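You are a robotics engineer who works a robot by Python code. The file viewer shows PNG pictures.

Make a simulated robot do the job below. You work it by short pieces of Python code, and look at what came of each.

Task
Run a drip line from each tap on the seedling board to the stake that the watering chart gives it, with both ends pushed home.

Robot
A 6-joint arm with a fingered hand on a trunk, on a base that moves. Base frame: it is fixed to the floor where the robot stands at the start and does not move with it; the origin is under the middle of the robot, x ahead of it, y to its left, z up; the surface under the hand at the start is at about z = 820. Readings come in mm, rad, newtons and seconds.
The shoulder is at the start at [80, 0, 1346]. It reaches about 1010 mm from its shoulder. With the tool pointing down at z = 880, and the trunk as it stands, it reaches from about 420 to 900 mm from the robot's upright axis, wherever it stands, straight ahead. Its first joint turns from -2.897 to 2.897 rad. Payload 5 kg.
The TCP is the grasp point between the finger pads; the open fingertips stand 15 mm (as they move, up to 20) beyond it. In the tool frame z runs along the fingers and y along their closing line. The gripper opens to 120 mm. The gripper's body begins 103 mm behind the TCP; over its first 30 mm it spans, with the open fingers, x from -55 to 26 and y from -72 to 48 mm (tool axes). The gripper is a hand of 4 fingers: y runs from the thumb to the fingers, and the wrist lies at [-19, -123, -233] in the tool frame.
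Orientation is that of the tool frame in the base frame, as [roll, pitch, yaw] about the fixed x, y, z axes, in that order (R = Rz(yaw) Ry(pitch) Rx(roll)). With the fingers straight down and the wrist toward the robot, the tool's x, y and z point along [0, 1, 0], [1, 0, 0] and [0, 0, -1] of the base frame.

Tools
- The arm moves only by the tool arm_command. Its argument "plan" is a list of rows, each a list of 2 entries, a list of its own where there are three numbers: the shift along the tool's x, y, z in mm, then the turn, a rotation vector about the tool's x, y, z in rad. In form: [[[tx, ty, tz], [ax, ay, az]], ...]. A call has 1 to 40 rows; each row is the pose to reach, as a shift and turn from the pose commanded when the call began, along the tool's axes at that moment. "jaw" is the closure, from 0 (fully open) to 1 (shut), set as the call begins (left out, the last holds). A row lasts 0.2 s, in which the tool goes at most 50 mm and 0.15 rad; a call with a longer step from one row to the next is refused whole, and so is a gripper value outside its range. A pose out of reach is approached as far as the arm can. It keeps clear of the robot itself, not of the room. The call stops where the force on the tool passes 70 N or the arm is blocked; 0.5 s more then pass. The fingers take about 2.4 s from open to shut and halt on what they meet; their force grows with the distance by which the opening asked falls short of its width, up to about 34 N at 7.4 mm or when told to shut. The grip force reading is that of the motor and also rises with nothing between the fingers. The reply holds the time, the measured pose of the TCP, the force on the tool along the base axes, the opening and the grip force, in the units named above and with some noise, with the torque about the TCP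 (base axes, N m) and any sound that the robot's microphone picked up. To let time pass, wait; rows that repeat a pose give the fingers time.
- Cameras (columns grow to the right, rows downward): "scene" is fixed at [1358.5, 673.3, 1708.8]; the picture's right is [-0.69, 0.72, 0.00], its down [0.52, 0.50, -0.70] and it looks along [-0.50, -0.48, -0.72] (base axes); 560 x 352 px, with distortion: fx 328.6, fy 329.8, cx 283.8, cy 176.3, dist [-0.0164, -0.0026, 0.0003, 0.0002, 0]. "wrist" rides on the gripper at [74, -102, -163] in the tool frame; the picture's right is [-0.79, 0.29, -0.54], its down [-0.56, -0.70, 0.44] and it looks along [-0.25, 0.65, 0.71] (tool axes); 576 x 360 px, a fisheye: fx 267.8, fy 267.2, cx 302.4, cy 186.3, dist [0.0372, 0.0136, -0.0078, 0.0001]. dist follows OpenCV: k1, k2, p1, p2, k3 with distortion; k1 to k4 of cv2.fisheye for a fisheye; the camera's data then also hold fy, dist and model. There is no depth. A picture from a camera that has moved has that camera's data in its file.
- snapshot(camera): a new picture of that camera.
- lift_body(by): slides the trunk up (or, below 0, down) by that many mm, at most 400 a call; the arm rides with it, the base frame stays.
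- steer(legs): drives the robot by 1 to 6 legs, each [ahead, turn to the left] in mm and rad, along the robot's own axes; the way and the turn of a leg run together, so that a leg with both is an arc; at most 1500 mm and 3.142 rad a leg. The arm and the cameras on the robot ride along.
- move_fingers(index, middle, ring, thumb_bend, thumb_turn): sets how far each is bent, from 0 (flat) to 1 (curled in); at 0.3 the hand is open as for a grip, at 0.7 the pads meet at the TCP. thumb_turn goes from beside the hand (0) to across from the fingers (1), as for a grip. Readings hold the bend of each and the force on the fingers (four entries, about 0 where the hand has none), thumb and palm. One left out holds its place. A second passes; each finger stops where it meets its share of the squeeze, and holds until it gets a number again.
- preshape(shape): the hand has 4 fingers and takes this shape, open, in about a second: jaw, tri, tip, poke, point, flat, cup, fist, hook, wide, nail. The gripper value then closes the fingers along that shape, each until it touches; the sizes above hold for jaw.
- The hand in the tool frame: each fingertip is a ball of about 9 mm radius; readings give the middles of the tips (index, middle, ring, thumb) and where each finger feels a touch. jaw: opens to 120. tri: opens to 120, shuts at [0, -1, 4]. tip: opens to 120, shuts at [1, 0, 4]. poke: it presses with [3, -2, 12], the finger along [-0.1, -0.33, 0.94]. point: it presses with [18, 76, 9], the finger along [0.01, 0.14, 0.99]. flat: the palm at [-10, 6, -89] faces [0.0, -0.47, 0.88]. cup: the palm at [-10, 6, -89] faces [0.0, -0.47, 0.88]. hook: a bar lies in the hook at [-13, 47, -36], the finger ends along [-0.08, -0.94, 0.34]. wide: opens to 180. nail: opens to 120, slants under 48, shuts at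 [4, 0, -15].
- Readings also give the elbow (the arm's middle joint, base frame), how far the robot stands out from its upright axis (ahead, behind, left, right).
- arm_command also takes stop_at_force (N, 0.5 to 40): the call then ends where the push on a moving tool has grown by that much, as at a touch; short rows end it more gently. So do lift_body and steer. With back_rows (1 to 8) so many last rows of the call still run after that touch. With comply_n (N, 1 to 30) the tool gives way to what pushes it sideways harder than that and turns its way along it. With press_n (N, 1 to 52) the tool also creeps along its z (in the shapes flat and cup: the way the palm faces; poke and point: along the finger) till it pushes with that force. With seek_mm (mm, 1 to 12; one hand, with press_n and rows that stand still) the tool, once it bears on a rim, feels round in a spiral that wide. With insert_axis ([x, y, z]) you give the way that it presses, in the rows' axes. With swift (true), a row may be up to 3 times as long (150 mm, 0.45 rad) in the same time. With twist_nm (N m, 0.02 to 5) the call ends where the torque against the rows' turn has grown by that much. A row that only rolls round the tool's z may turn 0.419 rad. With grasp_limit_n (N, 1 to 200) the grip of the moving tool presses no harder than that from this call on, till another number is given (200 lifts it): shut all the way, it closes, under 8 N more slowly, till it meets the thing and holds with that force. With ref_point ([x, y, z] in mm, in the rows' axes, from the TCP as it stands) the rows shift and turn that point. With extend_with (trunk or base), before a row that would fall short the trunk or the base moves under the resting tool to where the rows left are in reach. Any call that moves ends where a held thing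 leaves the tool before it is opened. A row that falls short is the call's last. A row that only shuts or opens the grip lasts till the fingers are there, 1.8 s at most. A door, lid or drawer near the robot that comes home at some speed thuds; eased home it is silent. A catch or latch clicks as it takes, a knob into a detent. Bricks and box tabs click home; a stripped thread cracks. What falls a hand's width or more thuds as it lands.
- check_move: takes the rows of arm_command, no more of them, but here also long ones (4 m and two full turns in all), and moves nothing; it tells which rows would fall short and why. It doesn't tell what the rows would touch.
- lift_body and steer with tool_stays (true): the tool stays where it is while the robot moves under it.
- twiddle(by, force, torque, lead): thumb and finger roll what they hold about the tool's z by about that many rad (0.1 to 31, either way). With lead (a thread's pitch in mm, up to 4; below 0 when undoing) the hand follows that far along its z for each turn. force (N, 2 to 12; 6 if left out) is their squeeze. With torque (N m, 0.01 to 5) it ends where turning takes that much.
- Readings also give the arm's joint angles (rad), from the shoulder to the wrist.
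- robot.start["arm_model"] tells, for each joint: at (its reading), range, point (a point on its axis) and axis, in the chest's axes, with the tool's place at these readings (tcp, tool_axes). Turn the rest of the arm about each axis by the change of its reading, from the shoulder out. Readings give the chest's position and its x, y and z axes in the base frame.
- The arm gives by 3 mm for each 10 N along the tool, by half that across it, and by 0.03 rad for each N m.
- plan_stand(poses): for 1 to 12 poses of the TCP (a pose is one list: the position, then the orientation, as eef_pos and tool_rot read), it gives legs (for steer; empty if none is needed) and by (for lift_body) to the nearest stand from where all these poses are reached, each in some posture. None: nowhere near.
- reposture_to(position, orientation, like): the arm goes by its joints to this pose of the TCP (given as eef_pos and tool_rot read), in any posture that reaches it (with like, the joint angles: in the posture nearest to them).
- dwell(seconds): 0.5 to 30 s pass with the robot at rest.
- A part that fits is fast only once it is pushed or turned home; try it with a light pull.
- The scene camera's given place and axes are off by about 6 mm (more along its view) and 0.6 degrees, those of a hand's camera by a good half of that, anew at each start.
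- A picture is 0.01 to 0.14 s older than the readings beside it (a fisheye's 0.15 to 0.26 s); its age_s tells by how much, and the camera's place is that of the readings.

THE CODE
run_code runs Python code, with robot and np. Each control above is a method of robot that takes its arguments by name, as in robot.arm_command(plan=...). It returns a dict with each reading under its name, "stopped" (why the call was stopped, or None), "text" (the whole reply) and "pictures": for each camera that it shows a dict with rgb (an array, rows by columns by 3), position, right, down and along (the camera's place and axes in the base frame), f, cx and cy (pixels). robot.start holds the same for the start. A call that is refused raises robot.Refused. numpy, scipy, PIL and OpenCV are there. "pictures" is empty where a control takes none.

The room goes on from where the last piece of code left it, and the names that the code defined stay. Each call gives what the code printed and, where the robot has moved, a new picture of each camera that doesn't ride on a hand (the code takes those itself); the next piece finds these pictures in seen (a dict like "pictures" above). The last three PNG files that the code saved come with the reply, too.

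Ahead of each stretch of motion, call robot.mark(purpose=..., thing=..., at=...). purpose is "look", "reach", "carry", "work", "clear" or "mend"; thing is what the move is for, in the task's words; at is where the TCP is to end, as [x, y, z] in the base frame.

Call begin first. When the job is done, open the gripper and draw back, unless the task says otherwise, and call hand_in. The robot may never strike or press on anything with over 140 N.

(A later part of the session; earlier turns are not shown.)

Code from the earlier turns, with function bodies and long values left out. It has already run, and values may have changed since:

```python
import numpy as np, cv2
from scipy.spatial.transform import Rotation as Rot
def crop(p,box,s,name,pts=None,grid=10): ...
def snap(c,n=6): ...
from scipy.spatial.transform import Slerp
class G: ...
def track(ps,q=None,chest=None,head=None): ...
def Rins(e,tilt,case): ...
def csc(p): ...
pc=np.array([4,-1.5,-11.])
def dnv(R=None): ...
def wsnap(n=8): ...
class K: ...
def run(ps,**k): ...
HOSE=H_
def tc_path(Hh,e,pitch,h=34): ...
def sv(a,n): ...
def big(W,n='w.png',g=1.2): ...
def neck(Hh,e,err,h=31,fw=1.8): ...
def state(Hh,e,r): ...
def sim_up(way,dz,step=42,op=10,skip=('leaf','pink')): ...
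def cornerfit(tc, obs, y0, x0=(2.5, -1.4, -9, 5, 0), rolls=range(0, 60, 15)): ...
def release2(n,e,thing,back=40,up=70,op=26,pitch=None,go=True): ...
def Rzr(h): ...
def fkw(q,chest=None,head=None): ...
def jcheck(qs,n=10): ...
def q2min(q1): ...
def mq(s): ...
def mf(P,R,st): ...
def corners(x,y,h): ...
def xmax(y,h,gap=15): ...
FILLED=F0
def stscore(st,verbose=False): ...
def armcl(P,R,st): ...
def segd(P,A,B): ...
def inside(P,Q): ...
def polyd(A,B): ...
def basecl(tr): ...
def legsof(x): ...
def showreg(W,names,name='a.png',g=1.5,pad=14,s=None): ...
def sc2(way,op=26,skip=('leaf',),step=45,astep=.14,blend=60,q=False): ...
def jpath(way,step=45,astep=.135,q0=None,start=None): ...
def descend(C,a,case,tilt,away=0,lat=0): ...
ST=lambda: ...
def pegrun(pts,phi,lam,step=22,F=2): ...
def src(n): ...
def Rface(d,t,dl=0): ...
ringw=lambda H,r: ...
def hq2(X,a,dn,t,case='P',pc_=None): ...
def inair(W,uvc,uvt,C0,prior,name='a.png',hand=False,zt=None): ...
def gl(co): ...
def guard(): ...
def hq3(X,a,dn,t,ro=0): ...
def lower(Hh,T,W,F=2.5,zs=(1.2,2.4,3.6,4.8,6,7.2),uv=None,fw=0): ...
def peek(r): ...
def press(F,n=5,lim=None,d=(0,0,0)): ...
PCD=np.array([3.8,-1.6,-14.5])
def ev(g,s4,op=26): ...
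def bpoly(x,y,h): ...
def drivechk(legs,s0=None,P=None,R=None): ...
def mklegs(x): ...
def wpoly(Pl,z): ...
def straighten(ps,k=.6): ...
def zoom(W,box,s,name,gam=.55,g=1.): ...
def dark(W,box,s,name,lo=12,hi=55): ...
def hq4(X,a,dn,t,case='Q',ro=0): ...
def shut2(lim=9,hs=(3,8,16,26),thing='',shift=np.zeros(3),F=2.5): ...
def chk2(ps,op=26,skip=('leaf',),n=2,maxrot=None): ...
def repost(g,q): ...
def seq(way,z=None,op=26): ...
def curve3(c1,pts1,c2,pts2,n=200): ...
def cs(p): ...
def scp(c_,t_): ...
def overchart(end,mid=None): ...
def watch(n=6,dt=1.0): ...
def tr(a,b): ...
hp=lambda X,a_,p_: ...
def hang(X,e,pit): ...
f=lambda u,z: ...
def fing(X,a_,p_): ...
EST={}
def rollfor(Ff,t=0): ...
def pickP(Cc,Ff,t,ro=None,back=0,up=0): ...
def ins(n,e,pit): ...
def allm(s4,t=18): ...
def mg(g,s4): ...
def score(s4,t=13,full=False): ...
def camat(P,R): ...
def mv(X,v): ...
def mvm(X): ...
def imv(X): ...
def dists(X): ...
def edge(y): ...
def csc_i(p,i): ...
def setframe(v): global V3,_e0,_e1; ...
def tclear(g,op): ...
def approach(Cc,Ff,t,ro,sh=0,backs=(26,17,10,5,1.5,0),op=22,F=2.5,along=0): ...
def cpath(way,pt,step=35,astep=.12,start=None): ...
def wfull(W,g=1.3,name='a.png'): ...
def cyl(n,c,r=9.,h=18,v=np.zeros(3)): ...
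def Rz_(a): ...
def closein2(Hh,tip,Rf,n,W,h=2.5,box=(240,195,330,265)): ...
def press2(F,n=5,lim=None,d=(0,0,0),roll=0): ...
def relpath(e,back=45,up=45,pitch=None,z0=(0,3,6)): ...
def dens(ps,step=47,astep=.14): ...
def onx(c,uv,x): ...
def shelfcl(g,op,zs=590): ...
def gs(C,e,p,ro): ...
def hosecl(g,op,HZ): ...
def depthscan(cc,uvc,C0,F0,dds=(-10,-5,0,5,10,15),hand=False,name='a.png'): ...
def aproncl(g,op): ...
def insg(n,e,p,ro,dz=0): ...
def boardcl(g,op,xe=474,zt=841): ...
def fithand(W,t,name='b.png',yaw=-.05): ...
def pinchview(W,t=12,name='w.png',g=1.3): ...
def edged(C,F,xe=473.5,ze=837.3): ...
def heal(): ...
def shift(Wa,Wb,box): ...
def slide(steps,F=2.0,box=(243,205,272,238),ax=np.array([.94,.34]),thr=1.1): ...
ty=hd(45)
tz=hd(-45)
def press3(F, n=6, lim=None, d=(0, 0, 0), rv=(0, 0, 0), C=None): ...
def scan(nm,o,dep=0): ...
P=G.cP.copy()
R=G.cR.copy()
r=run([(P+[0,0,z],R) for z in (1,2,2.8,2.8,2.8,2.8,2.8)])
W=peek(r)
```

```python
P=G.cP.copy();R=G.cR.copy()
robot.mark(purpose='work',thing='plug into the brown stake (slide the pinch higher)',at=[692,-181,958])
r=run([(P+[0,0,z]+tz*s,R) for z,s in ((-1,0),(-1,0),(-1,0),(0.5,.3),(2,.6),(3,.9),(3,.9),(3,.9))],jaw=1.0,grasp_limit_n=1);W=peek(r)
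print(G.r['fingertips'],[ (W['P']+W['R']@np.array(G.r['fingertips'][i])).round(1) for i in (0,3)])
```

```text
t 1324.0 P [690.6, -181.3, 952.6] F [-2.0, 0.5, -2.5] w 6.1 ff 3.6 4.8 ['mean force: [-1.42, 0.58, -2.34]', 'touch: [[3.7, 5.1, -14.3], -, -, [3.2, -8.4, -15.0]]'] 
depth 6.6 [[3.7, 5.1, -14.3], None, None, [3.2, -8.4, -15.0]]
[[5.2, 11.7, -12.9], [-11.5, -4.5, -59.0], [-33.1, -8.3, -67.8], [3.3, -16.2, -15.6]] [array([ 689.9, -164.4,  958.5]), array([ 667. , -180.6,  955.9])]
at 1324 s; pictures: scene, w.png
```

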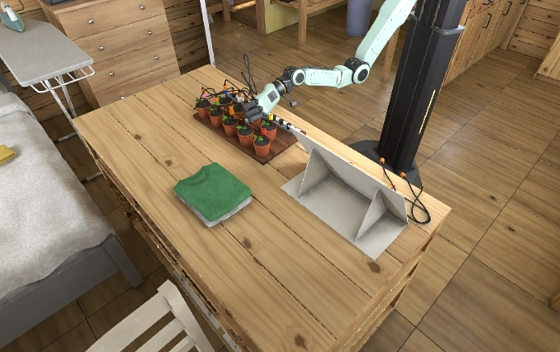

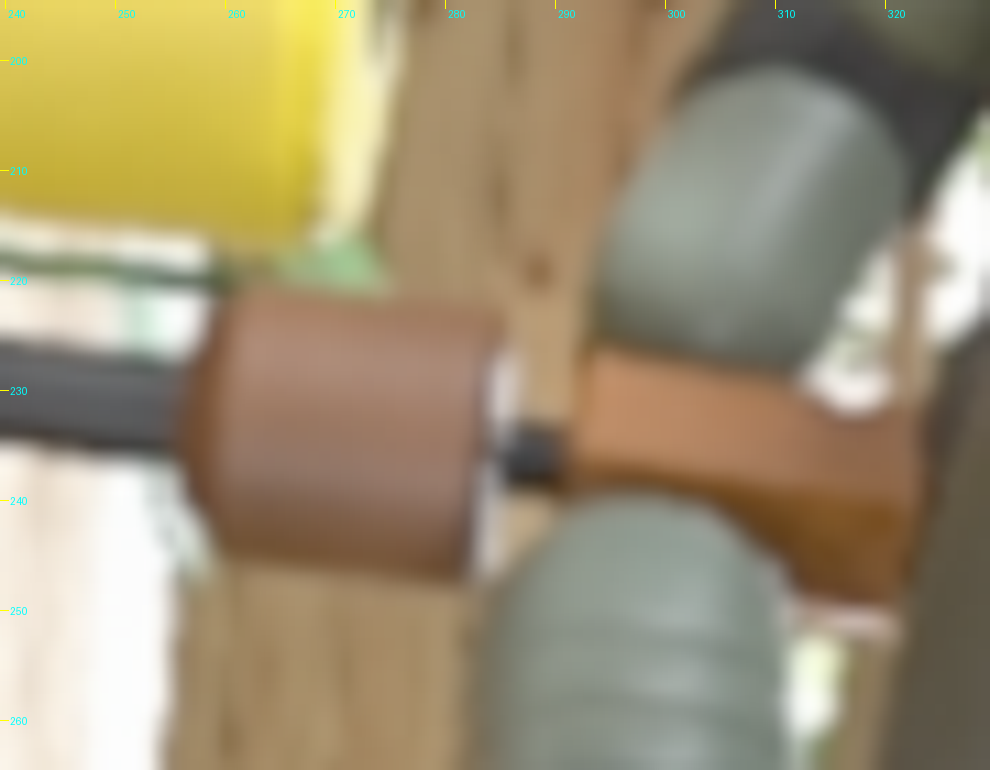

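```python
W=press2(16,8,16,d=(-0.8,0.6,0),roll=-2)
print(G.r['fingertips'],[ (W['P']+W['R']@np.array(G.r['fingertips'][i])).round(1) for i in (0,3)])
```

```text
t 1325.8 P [689.5, -180.3, 947.7] F [-0.3, 0.3, 14.4] w 6.2 ff 16.8 20.4 ['mean force: [0.21, 0.35, 13.8]', 'touch: [[4.6, 5.6, -15.5], -, -, [0.9, -7.8, -14.8]]'] 
depth 12.4 [[4.6, 5.6, -15.5], None, None, [0.9, -7.8, -14.8]]
[[5.0, 11.6, -13.8], [-10.6, -2.1, -70.4], [-32.6, -5.5, -77.2], [-0.2, -15.4, -17.7]] [array([ 689.2, -162.2,  952.2]), array([ 667.2, -179. ,  953.4])]
at 1326 s; pictures: scene, w.png
```

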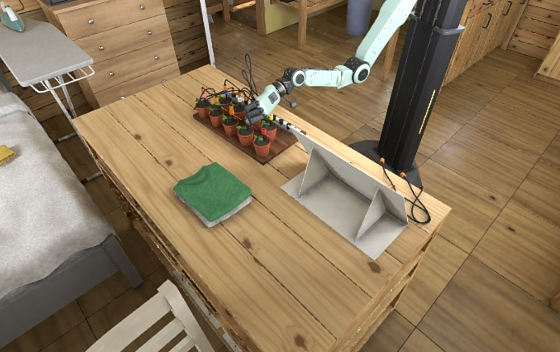

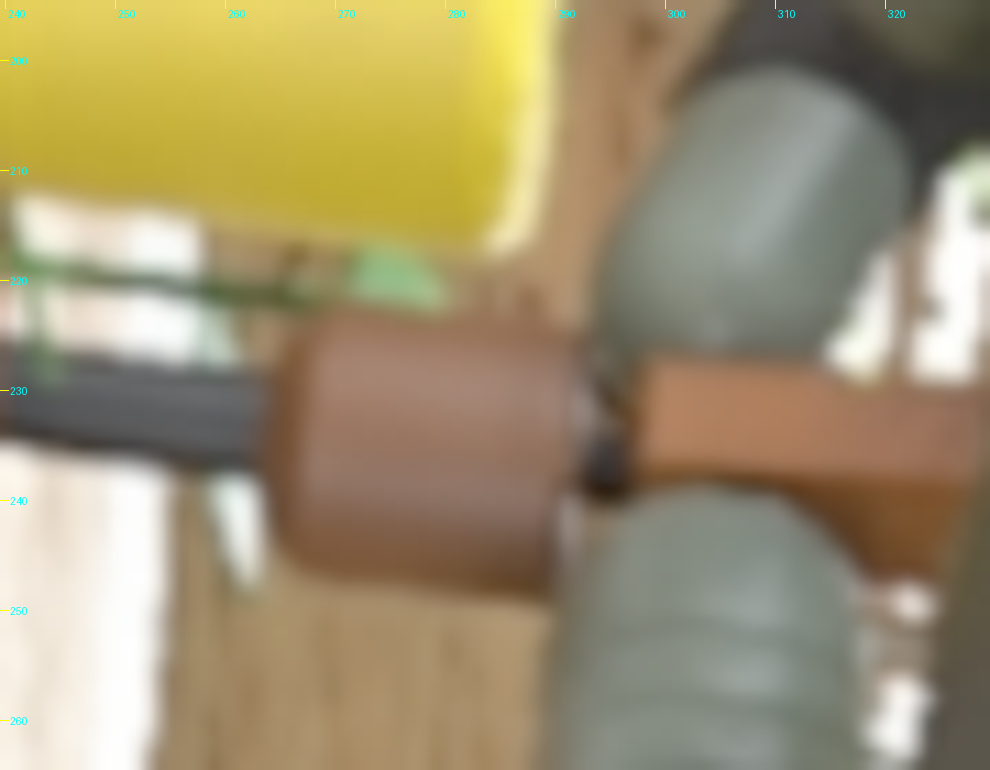

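```python
r=run([(G.cP.copy(),G.cR.copy())]*8,press_n=1.5,insert_axis=dnv(),jaw=1.0,grasp_limit_n=8)
P=G.cP.copy();R=G.cR.copy()
r=run([(P+[0,0,z],R) for z in (0,0.5,1,1)],jaw=1-13/120);W=peek(r)
print(G.r['fingertips'],[ (W['P']+W['R']@np.array(G.r['fingertips'][i])).round(1) for i in (0,3)])
```

```text
t 1327.9 P [688.9, -180.1, 949.3] F [-0.2, 0.8, 2.2] w 6.1 ff 9.1 13.8 ['mean force: [-0.12, 0.03, 4.66]', 'touch: [[4.0, 5.4, -15.5], -, -, [3.5, -9.5, -13.5]]'] 
t 1329.5 P [689.1, -181.4, 951.0] F [1.3, -0.4, 5.1] w 13.2 ff 0.0 5.1 ['touch: [-, -, -, [9.5, -10.5, -8.2]]'] 
depth 8.7 [None, None, None, [9.5, -10.5, -8.2]]
[[4.1, 15.9, -14.5], [-10.9, -3.5, -56.1], [-33.1, -8.4, -64.8], [3.2, -16.2, -17.5]] [array([ 692.5, -159.9,  958. ]), array([ 666.3, -178.4,  954.6])]
at 1330 s; pictures: scene, w.png
```

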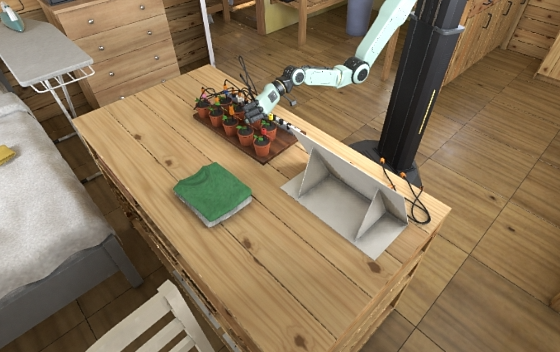

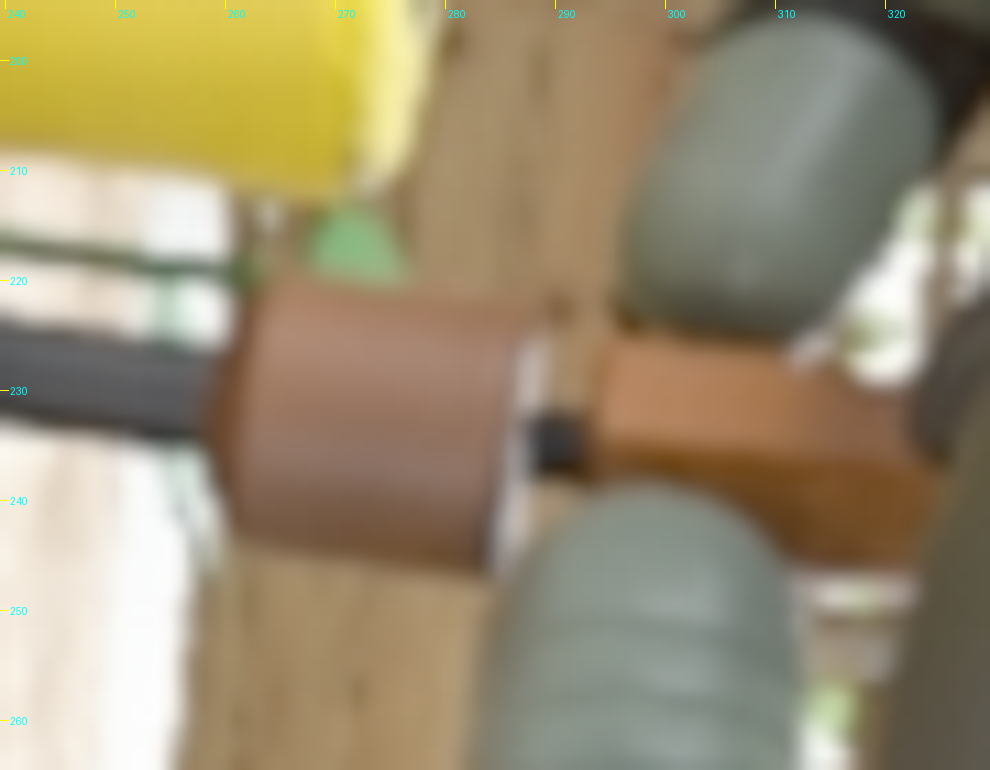

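```python
def hangles(R):
    z=R[:,2];e=np.degrees(np.arctan2(z[1],z[0]));p=-np.degrees(np.arcsin(z[2]));R0=Rins(e,p,'P');ro=np.degrees(Rot.from_matrix(R0.T@R).as_rotvec()[2]);return round(e,1),round(p,1),round(ro,1)
print(hangles(G.R),hangles(G.cR))
e_,p_,ro_=hangles(G.R)
Rf=Rins(e_,23,'P')@Rz_(8);pm=np.array([2.6,-1.8,-15.6])
X0=G.P+G.R@pm;print(X0)
X1=np.array([X0[0],X0[1],0])+tz*3.2+[0,0,962.5];print(X1)
off=np.array([0,0,0.])
Xc=G.cP+G.cR@pm;print('cmd',Xc)
sl=Slerp([0,1],Rot.from_matrix([G.cR,Rf]))
ps=[]
for u,w,t in((.4,0,.1),(.7,.3,.5),(1,.8,1),(1,1,1),(1,1,1)):
    X=Xc+(X1-Xc)*[w,w,u];Ri=sl(t).as_matrix();ps.append((X-Ri@pm,Ri))
r=run(ps);W=peek(r)
print(G.r['fingertips'],[ (W['P']+W['R']@np.array(G.r['fingertips'][i])).round(1) for i in (0,3)])
```

```text
(np.float64(-45.2), np.float64(29.9), np.float64(11.7)) (np.float64(-45.1), np.float64(30.1), np.float64(12.1))
[ 678.58 -170.94  956.68]
[ 680.84 -173.21  962.5 ]
cmd [ 677.55 -170.65  954.81]
t 1330.8 P [693.7, -182.2, 958.6] F [-1.8, 0.4, -0.6] w 13.8 ff 0.0 1.6 ['touch: [-, -, -, [3.2, -8.6, -13.8]]'] 
depth 1.5 [None, None, None, [3.2, -8.6, -13.8]]
[[4.1, 15.9, -14.5], [-10.9, -3.5, -56.1], [-33.1, -8.4, -64.8], [2.8, -16.9, -15.9]] [array([ 694.9, -161.8,  962.2]), array([ 669.9, -183. ,  959.8])]
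at 1331 s; pictures: scene, w.png
```

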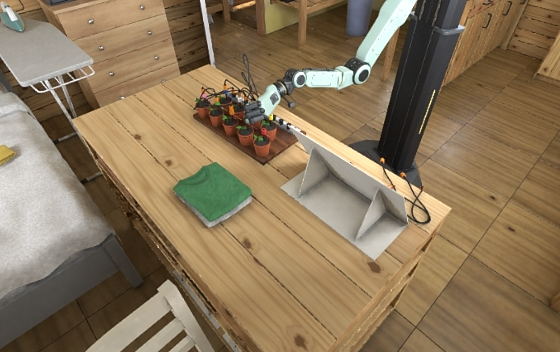

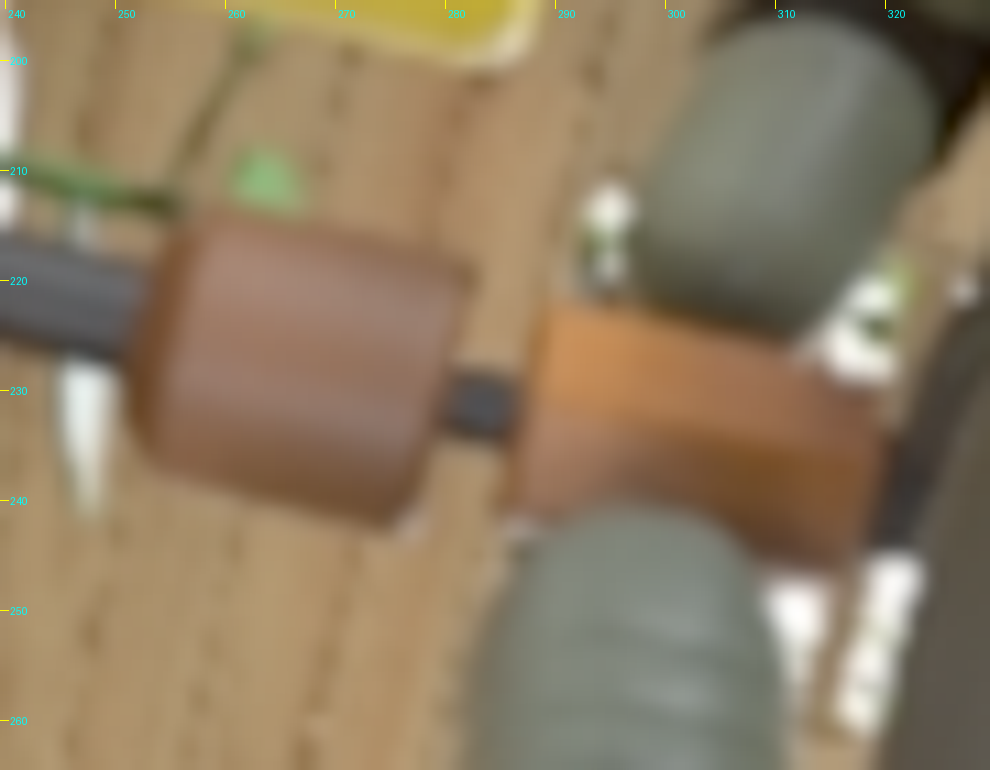

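```python
P=G.cP.copy();R=G.cR.copy();d=-1.8*ty+[0,0,2.2]
r=run([(P+d*[1,1,.2],R),(P+d,R)])
r=run([(G.cP.copy(),R)]*3,jaw=1.0,grasp_limit_n=17)
K.Ch=np.array([2.6,-1.8,-15.6])
W=press2(14,7,None,roll=1)
print(G.r['fingertips'],[ (W['P']+W['R']@np.array(G.r['fingertips'][i])).round(1) for i in (0,3)])
```

```text
t 1332.2 P [691.3, -183.7, 959.7] F [-1.2, -1.3, -1.6] w 13.1 ff 0.0 0.9 ['touch: [-, -, -, [2.9, -6.4, -14.4]]'] 
t 1333.7 P [691.1, -184.1, 959.6] F [-1.3, -0.8, -0.2] w 9.8 ff 13.7 14.9 ['mean force: [-0.9, -0.22, -0.26]', 'touch: [[4.6, 6.9, -16.7], -, -, [3.1, -7.3, -16.2]]'] 
t 1335.5 P [691.4, -184.3, 953.6] F [-0.4, -1.1, 8.3] w 9.3 ff 14.4 16.1 ['mean force: [-0.56, -0.53, 10.93]', 'touch: [[3.7, 6.8, -16.8], -, -, [1.0, -5.7, -16.5]]', 'heard: snap'] 
depth 7.2 [[3.7, 6.8, -16.8], None, None, [1.0, -5.7, -16.5]]
[[5.2, 12.6, -14.3], [-11.7, -3.0, -68.5], [-33.3, -5.6, -77.3], [0.4, -13.5, -17.8]] [array([ 690.3, -165.5,  954.4]), array([ 669.4, -182. ,  956.3])]
at 1336 s; pictures: scene, w.png
```

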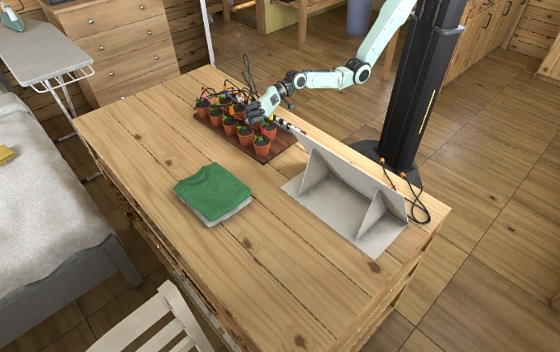

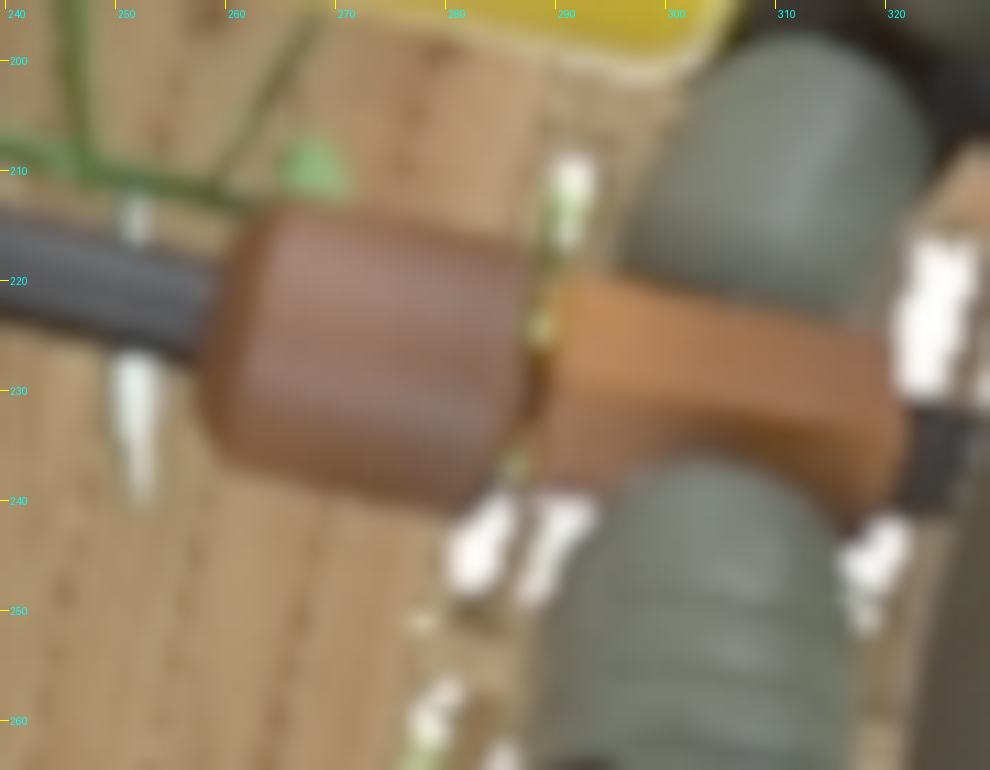

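```python
W=press2(16,5,None,d=(-.3,-.4,0))
print(G.r['fingertips'],[ (W['P']+W['R']@np.array(G.r['fingertips'][i])).round(1) for i in (0,3)])
```

```text
t 1336.7 P [691.5, -184.8, 951.1] F [-0.9, -2.0, 14.8] w 9.8 ff 14.5 16.0 ['mean force: [-0.58, -0.8, 14.46]', 'touch: [[3.7, 7.6, -16.2], -, -, [0.6, -6.8, -17.1]]'] 
depth 8.3 [[3.7, 7.6, -16.2], None, None, [0.6, -6.8, -17.1]]
[[5.2, 12.6, -14.3], [-11.7, -3.0, -68.5], [-33.3, -5.6, -77.3], [0.4, -13.5, -17.8]] [array([ 691. , -165.1,  954.6]), array([ 670.1, -181.7,  956.5])]
at 1337 s; pictures: scene, w.png
```

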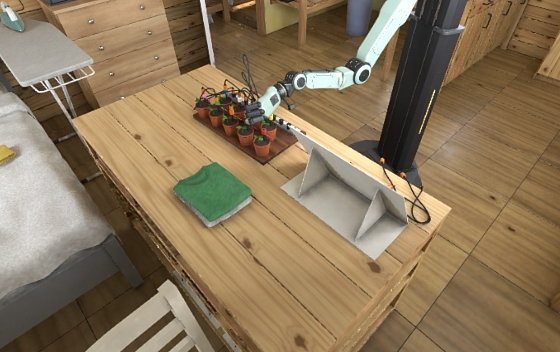

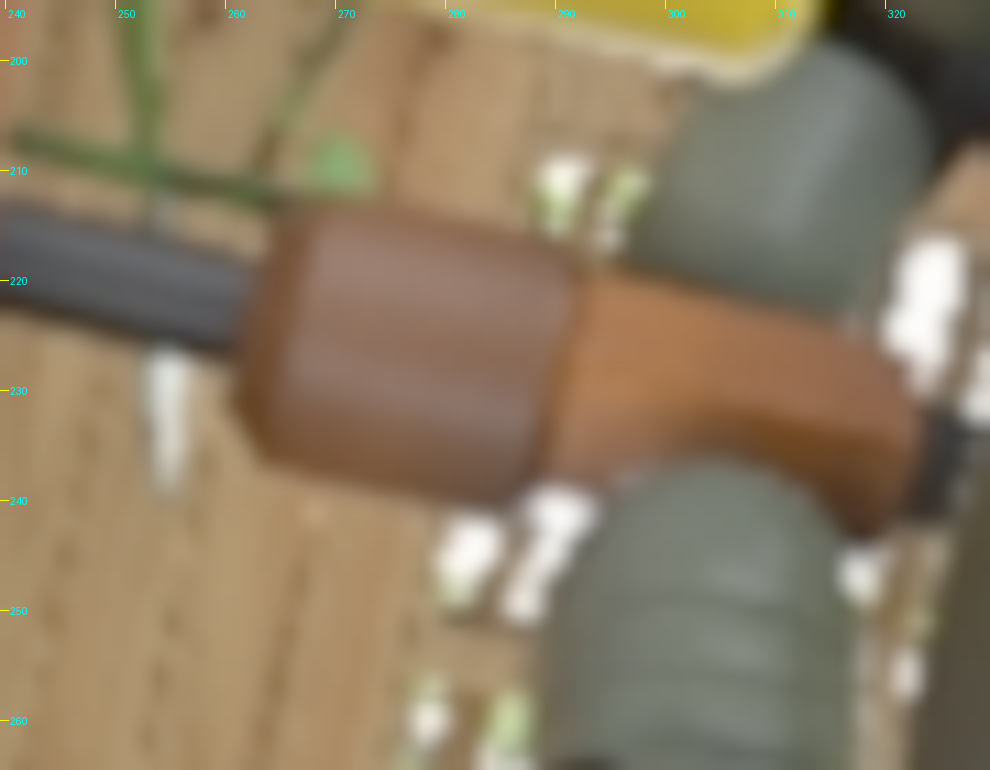

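```python
FILLED.add('brown')
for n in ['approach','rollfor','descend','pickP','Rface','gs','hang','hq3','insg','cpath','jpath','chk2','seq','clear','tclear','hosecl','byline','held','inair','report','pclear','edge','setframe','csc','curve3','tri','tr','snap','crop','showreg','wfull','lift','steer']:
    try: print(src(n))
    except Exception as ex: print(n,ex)
print(EST.keys(),HOSE.keys(),PCD,pc)
```

```text
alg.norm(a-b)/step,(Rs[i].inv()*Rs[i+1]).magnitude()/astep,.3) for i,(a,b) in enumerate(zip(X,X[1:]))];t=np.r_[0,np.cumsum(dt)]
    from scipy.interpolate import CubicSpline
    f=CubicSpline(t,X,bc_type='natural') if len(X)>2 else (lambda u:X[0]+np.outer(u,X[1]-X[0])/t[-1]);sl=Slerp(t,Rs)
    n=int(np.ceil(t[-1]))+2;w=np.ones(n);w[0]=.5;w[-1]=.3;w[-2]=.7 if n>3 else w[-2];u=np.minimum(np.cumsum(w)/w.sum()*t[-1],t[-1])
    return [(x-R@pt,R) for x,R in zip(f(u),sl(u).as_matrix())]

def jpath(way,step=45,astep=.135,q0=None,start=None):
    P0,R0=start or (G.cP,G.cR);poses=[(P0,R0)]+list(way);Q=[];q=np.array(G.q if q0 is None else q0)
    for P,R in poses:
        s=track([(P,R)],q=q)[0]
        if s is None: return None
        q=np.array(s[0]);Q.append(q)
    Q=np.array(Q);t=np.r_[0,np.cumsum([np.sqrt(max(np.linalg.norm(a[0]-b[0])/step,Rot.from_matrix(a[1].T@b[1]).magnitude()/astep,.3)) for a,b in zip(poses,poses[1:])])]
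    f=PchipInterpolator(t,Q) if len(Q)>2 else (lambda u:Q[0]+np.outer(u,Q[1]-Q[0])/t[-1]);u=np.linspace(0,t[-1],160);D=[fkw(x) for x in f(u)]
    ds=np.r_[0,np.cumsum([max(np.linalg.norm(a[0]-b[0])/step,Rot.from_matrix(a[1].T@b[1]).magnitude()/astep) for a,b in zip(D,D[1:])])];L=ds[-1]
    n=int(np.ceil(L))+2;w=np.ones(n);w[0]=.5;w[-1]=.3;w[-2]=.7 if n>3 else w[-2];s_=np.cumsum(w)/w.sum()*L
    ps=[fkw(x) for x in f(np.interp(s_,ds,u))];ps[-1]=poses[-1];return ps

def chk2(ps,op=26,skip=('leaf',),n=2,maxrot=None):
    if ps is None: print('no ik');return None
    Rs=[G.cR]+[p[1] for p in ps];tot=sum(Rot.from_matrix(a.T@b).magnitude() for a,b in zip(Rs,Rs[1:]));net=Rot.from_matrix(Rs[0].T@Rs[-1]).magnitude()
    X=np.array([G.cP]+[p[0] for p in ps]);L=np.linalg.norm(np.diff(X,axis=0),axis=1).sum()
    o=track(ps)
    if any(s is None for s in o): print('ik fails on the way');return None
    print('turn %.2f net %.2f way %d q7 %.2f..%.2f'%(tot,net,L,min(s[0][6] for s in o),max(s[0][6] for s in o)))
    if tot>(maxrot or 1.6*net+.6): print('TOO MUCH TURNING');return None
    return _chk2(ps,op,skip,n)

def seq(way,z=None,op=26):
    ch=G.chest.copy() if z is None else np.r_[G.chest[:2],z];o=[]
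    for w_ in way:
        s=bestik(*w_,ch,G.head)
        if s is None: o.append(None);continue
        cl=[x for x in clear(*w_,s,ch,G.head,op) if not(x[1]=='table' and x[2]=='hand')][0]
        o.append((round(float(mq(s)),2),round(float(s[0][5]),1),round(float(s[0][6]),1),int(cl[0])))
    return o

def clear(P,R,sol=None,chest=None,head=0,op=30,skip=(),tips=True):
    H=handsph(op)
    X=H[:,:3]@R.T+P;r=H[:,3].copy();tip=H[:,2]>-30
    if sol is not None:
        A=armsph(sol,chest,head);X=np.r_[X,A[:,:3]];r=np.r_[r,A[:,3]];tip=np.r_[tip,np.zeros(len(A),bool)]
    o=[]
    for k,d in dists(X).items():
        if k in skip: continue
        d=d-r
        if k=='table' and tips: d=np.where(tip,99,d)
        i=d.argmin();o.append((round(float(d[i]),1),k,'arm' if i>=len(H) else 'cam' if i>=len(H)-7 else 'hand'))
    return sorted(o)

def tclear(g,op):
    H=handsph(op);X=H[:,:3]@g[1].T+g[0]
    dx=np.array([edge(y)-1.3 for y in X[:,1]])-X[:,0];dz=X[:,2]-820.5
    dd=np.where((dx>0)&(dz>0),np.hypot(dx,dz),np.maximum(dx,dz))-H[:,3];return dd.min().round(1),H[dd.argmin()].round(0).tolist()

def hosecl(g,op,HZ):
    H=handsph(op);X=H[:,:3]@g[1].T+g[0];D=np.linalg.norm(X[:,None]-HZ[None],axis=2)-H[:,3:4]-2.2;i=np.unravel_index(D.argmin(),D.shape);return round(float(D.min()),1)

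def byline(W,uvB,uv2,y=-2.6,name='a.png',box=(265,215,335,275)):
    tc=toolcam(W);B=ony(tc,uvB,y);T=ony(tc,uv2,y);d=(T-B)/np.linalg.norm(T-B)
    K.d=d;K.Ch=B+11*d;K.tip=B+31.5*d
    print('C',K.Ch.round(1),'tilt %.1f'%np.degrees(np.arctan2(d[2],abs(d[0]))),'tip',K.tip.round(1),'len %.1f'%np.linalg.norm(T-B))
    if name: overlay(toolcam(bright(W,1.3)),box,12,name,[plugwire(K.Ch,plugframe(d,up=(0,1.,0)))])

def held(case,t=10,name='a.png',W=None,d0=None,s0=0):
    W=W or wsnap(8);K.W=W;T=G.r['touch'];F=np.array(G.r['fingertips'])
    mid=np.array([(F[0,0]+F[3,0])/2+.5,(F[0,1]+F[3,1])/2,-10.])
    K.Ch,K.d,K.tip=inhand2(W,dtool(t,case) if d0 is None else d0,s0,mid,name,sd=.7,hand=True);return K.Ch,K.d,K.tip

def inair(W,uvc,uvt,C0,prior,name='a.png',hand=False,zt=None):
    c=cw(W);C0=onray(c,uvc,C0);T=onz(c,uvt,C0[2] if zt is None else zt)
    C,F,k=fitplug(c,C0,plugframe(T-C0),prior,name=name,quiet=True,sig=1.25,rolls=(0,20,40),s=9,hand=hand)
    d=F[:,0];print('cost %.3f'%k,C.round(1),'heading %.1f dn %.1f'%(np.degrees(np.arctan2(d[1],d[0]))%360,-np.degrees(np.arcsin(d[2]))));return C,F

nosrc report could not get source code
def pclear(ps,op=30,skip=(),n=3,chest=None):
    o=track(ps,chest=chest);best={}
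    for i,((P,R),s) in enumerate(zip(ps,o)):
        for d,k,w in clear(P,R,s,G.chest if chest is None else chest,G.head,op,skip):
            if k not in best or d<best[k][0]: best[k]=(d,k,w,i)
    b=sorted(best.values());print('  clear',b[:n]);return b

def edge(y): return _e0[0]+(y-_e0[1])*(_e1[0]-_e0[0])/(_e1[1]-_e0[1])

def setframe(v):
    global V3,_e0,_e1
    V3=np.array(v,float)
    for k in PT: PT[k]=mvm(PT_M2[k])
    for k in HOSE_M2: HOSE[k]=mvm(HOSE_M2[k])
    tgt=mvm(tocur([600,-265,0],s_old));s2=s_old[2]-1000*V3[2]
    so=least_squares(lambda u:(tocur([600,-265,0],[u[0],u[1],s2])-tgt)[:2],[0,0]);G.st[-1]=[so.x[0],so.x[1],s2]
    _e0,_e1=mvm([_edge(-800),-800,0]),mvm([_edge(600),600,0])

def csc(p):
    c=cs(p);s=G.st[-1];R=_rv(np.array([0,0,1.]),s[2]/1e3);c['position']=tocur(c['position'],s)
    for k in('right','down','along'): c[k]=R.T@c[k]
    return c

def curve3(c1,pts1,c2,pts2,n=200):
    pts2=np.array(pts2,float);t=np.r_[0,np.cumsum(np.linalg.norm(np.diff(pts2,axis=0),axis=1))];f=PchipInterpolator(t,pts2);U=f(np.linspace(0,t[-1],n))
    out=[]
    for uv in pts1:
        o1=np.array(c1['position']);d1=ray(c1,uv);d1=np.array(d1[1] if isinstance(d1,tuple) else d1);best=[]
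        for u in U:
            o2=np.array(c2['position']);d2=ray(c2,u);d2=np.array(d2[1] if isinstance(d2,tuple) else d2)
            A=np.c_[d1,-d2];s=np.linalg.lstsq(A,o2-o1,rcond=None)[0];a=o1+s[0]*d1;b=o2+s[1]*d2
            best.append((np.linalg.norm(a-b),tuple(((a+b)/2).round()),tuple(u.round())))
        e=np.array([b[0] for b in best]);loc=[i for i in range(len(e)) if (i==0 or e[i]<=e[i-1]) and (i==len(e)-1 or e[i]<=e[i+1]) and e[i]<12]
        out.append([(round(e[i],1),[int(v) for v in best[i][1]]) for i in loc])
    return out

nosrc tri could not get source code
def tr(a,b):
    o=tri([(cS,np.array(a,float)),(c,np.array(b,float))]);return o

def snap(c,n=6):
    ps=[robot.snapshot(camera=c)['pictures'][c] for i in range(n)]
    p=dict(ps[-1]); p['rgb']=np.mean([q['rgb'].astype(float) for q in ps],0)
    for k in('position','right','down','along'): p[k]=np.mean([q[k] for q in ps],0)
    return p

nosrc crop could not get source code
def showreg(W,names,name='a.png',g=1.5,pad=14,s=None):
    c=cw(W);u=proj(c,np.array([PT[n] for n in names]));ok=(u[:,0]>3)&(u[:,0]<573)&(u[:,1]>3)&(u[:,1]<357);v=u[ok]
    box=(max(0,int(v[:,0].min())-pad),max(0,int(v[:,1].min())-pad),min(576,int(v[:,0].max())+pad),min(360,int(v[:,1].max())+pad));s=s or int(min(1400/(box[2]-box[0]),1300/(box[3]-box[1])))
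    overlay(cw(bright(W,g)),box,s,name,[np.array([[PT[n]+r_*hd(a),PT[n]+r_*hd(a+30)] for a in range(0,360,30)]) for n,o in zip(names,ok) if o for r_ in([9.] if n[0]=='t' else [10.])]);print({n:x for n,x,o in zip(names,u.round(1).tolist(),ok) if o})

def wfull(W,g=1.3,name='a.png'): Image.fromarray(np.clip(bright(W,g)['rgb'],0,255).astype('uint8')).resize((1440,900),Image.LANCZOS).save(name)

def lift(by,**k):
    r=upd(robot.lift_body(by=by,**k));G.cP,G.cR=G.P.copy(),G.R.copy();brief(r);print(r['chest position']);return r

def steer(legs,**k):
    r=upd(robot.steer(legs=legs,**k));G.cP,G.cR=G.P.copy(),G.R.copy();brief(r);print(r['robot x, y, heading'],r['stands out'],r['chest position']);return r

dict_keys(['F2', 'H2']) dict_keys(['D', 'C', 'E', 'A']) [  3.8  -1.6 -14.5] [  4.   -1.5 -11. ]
at 1337 s; pictures: none, as the robot has not moved
```

```python
S=snap('scene',24);cS=csc(S) if callable(csc) else S
crop(S,(330,140,470,250),8,'s1.png');crop(S,(180,40,330,170),7,'s2.png')
```

```text
at 1337 s; pictures: s1.png, s2.png
```

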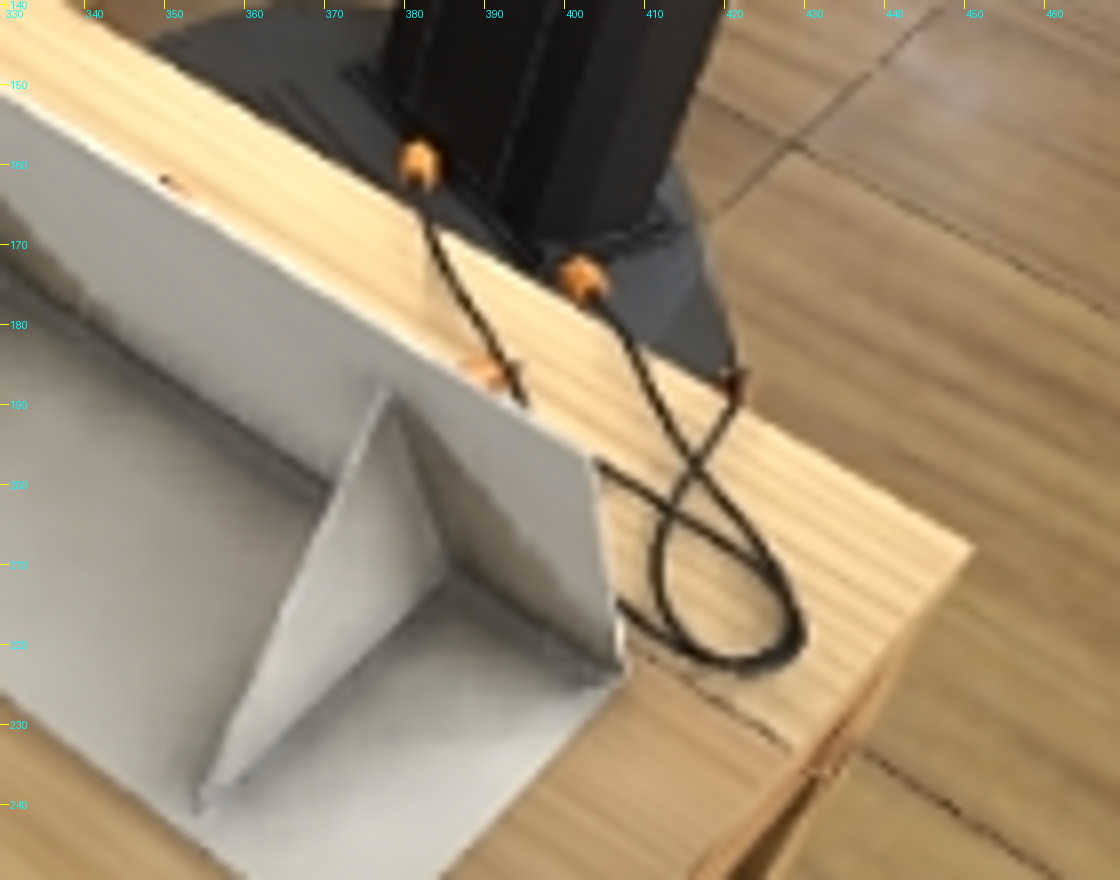

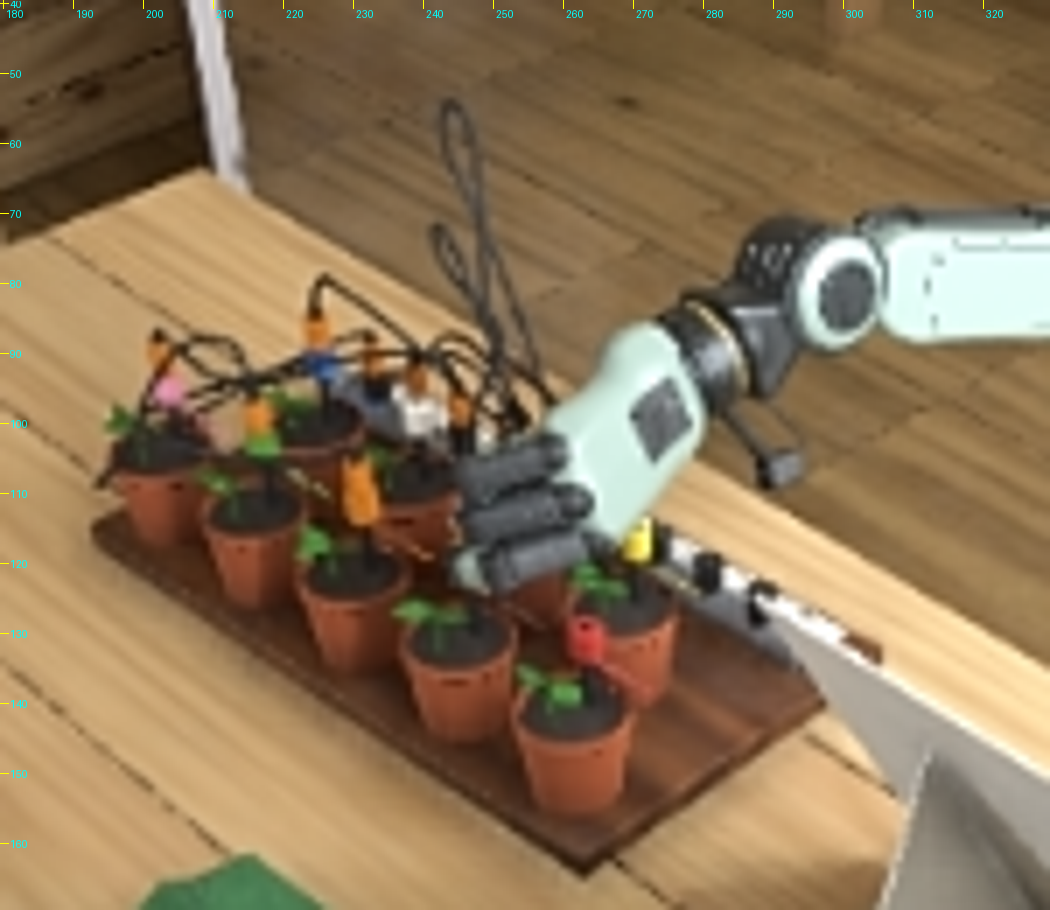

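```python
Cc,Ff=EST['F2'];Cc=Cc+[-3,-5,0]
print(rollfor(Ff),G.chest,G.head,np.round(G.q,2))
for t in (8,14,20):
  for ro in (-40,-20,0,20,40):
    g=pickP(Cc,Ff,t,ro);print(t,ro,seq([pickP(Cc,Ff,t,ro,back=45),g],op=22),tclear(g,22)[0],g[1][:,2].round(2),(g[0]+g[1]@[74,-102,-163]).round())
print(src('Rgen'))
```

```text
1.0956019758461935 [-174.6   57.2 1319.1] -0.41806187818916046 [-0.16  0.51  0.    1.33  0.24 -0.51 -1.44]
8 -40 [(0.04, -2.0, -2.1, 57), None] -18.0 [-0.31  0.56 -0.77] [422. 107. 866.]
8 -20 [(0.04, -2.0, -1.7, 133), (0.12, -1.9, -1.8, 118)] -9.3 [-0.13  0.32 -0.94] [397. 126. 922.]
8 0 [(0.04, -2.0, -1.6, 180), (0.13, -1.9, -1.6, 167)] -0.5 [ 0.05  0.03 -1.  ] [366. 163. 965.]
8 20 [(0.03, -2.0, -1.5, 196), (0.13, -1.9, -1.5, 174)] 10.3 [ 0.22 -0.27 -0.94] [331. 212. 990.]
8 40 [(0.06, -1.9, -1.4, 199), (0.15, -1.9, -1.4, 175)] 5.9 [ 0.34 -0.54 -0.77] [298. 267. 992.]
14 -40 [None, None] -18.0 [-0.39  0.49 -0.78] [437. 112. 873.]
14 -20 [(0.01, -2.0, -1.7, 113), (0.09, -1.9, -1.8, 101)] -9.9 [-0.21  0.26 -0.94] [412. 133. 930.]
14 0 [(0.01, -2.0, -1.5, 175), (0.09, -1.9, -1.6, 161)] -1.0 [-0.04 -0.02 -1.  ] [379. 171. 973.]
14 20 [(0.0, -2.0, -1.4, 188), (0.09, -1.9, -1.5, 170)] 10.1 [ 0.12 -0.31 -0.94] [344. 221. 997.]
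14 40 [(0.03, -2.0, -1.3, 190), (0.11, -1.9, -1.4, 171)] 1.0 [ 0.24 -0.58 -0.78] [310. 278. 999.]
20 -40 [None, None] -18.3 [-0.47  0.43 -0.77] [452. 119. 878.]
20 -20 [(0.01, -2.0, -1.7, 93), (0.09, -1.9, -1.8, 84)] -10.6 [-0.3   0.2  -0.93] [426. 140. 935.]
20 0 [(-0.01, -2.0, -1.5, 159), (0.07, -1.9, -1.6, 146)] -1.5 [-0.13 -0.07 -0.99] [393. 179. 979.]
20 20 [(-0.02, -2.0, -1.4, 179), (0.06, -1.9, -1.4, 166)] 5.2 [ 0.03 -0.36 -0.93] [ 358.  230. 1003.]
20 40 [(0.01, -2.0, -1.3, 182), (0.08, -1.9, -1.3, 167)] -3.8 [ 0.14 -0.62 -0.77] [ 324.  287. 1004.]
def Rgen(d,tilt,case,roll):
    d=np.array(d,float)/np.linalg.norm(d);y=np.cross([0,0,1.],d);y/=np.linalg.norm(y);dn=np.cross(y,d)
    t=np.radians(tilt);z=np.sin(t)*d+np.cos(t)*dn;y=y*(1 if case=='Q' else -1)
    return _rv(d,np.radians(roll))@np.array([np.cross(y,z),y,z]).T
at 1337 s; pictures: none, as the robot has not moved
```

```python
K.Ch=PCD.copy()
for z in (1170,1240,1320,1400):
    print(z,'pick',seq([pickP(Cc,Ff,12,10,back=100),pickP(Cc,Ff,12,10,back=45),pickP(Cc,Ff,12,10)],z,op=22))
    print('   taps',seq([insg(n,-45,10,5) for n in('t3','t2','t1')],z,op=10))
    print('   stakes',seq([insg('white',-10,28,5),insg('white',-30,28,5),insg('red',-45,18,5),insg('yellow',-45,15,5)],z,op=10))
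    print('   carry',seq([hq3([345,250,1030],120,65,12),hq3([345,100,1030],100,70,12),hq3([400,-50,1020],100,80,12)],z,op=10))
```

```text
1170 pick [(-0.34, -2.4, -1.2, 212), (-0.27, -2.3, -1.3, 185), (-0.2, -2.2, -1.3, 170)]
   taps [(0.46, -0.7, -1.6, 2), (0.43, -0.7, -1.5, 2), (0.41, -0.7, -1.4, 2)]
   stakes [(0.55, -1.5, -2.2, -9), (0.75, -1.3, -1.8, -16), (0.87, -0.9, -1.3, 2), (0.64, -0.9, -1.4, 2)]
   carry [(0.06, -1.9, -0.9, 285), (0.08, -1.9, -0.9, 249), (0.21, -1.7, -1.0, 162)]
1240 pick [(-0.24, -2.2, -1.3, 212), (-0.15, -2.2, -1.4, 185), (-0.07, -2.1, -1.4, 170)]
   taps [(0.39, -0.5, -1.8, 2), (0.36, -0.5, -1.6, 2), (0.34, -0.5, -1.4, 2)]
   stakes [(0.61, -1.4, -2.3, -9), (0.86, -1.1, -2.0, -16), (0.79, -0.7, -1.2, 2), (0.6, -0.7, -1.4, 2)]
   carry [(0.16, -1.8, -0.7, 285), (0.15, -1.9, -0.8, 249), (0.26, -1.5, -0.9, 162)]
1320 pick [(-0.09, -2.1, -1.4, 212), (0.01, -2.0, -1.5, 185), (0.11, -1.9, -1.5, 170)]
   taps [(0.35, -0.3, -2.0, 2), (0.32, -0.3, -1.7, 2), (0.3, -0.3, -1.3, 2)]
   stakes [(0.51, -1.3, -2.5, -9), (0.84, -1.0, -2.1, -16), (0.73, -0.5, -1.2, 2), (0.53, -0.5, -1.4, 2)]
   carry [(0.29, -1.7, -0.5, 285), (0.26, -1.7, -0.5, 249), (0.36, -1.4, -0.7, 162)]
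1400 pick [(0.07, -1.9, -1.5, 212), (0.19, -1.8, -1.6, 185), (0.3, -1.7, -1.7, 170)]
   taps [(0.22, -0.2, -2.8, 2), (0.33, -0.1, -2.5, 2), (0.31, -0.1, -1.0, 2)]
   stakes [(0.26, -1.2, -2.7, -9), (0.65, -0.9, -2.3, -16), (0.72, -0.3, -1.1, 2), (0.5, -0.3, -1.5, 2)]
   carry [(0.43, -1.6, -0.3, 285), (0.37, -1.6, -0.3, 249), (0.29, -1.2, -0.5, 162)]
at 1337 s; pictures: none, as the robot has not moved
```

```python
ps0=dens(relpath(-45,back=40,up=50,pitch=28,z0=(2,4,6)))
gpre=pickP(Cc,Ff,8,15,back=45)
Rv=Slerp([0,1],Rot.from_matrix([Rins(-45,35,'P'),gpre[1]]))
way=[(np.array([560,-30,1030.])-Rv(.3).as_matrix()@PCD,Rv(.3).as_matrix()),(np.array([420,190,935.])-Rv(.85).as_matrix()@PCD,Rv(.85).as_matrix())]
print(seq(way))
ps1=jpath(way,start=ps0[-1],q0=track(ps0)[-1][0])
ps=ps0+ps1;print(len(ps),chk2(ps,26,('leaf','brown')))
print(np.array([p[0] for p in ps]).round()[::3])
```

```text
[(0.36, -1.6, -1.5, 110), (-0.07, -2.1, -1.5, 187)]
turn 1.47 net 1.45 way 518 q7 -1.49..-1.41
rows 19 marg -0.07 maxdq 0.24 [(21.2, 'purple', 'hand', 0), (25.7, 'yellow', 'hand', 0)] row 16, 17, 18, 19 (row 16: joint 5 at its end (1 is at the shoulder);
19 None
[[ 692. -185.  954.]
 [ 688. -180.  962.]
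 [ 654. -144. 1011.]
 [ 585.  -55. 1030.]
 [ 527.   34.  990.]
 [ 468.  129.  951.]
 [ 427.  190.  922.]]
at 1337 s; pictures: scene
```

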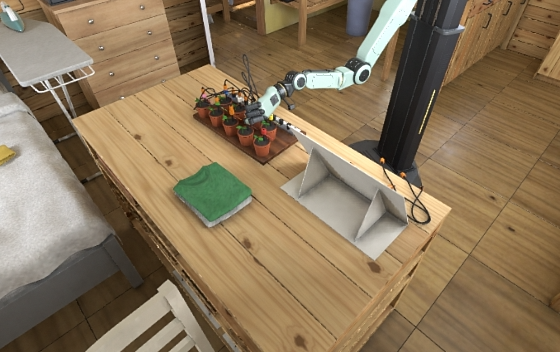

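```python
way[1]=(np.array([430,180,915.])-Rv(.68).as_matrix()@PCD,Rv(.68).as_matrix())
way[0]=(np.array([560,-30,1015.])-Rv(.25).as_matrix()@PCD,Rv(.25).as_matrix())
print(seq(way))
ps1=jpath(way,start=ps0[-1],q0=track(ps0)[-1][0])
ps=ps0+ps1;ok=chk2(ps,26,('leaf','brown'));print(ok)
if ok:
    robot.mark(purpose='clear',thing='drip line tap 4 to brown',at=ps0[-1][0].round().tolist())
    r=run(ps0,jaw=1-26/120)
    robot.mark(purpose='reach',thing='drip line for tap 3',at=ps1[-1][0].round().tolist())
    r=run(ps1+[ps1[-1]],jaw=1-22/120)
    Wa=wsnap(12);wfull(Wa)
```

```text
[(0.46, -1.6, -1.4, 99), (0.13, -1.9, -1.4, 165)]
turn 1.24 net 1.21 way 500 q7 -1.43..-1.41
rows 18 marg 0.13 maxdq 0.24 [(21.2, 'purple', 'hand', 0), (25.7, 'yellow', 'hand', 0)] ok
[(array([ 691.76, -184.69,  954.03]), array([[-0.15,  0.74,  0.65],
       [ 0.38,  0.65, -0.66],
       [-0.91,  0.15, -0.38]])), (array([ 691.76, -184.69,  956.03]), array([[-0.15,  0.74,  0.65],
       [ 0.38,  0.65, -0.66],
       [-0.91,  0.15, -0.38]])), (array([ 691.76, -184.69,  958.03]), array([[-0.15,  0.74,  0.65],
       [ 0.38,  0.65, -0.66],
       [-0.91,  0.15, -0.38]])), (array([ 687.52, -180.44,  962.03]), array([[-0.15,  0.74,  0.65],
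       [ 0.38,  0.65, -0.66],
       [-0.91,  0.15, -0.38]])), (array([ 677.8 , -170.29,  969.53]), array([[-0.23,  0.73,  0.64],
       [ 0.36,  0.67, -0.64],
       [-0.9 ,  0.09, -0.42]])), (array([ 663.86, -155.76, 1000.76]), array([[-0.33,  0.71,  0.62],
       [ 0.33,  0.71, -0.62],
       [-0.88,  0.  , -0.47]])), (array([ 651.15, -141.52, 1006.88]), array([[-0.39,  0.68,  0.62],
       [ 0.33,  0.73, -0.6 ],
       [-0.86, -0.02, -0.51]])), (array([ 625.86, -110.88, 1016.28]), array([[-0.48,  0.63,  0.61],
       [ 0.32,  0.77, -0.55],
       [-0.82, -0.07, -0.57]])), (array([ 600.86,  -78.8 , 1019.42]), array([[-0.56,  0.57,  0.6 ],
       [ 0.29,  0.81, -0.5 ],
       [-0.77, -0.11, -0.63]])), (array([ 577.76,  -46.05, 1012.48]), array([[-0.65,  0.5 ,  0.57],
       [ 0.25,  0.85, -0.46],
       [-0.72, -0.15, -0.68]])), (array([559.08, -14.35, 994.79]), array([[-0.73,  0.43,  0.54],
       [ 0.21,  0.88, -0.42],
       [-0.65, -0.19, -0.73]])), (array([540.37,  17.43, 977.21]), array([[-0.79,  0.35,  0.5 ],
       [ 0.16,  0.91, -0.38],
       [-0.59, -0.22, -0.78]])), (array([520.94,  49.31, 960.63]), array([[-0.84,  0.27,  0.47],
       [ 0.1 ,  0.93, -0.35],
       [-0.53, -0.25, -0.81]])), (array([500.85,  81.25, 944.99]), array([[-0.88,  0.19,  0.44],
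       [ 0.04,  0.94, -0.33],
       [-0.48, -0.27, -0.84]])), (array([480.3 , 113.32, 930.22]), array([[-0.9 ,  0.11,  0.42],
       [-0.02,  0.95, -0.3 ],
       [-0.43, -0.28, -0.86]])), (array([459.59, 145.66, 916.27]), array([[-0.92,  0.03,  0.4 ],
       [-0.09,  0.96, -0.28],
       [-0.39, -0.29, -0.87]])), (array([445.22, 168.57, 906.98]), array([[-0.92, -0.02,  0.39],
       [-0.14,  0.95, -0.27],
       [-0.37, -0.3 , -0.88]])), (array([439.07, 178.37, 903.07]), array([[-0.92, -0.05,  0.39],
       [-0.16,  0.95, -0.26],
       [-0.36, -0.3 , -0.88]]))]
resync [-0.7 -0.3 -5.4]
t 1338.4 P [663.2, -156.1, 995.4] F [0.1, -0.3, 0.1] w 26.4 ff 0.0 0.0 [] 
t 1341.0 P [438.3, 180.0, 904.6] F [0.2, 0.0, -0.3] w 21.9 ff 0.1 0.0 []
at 1341 s; pictures: scene, a.png
```

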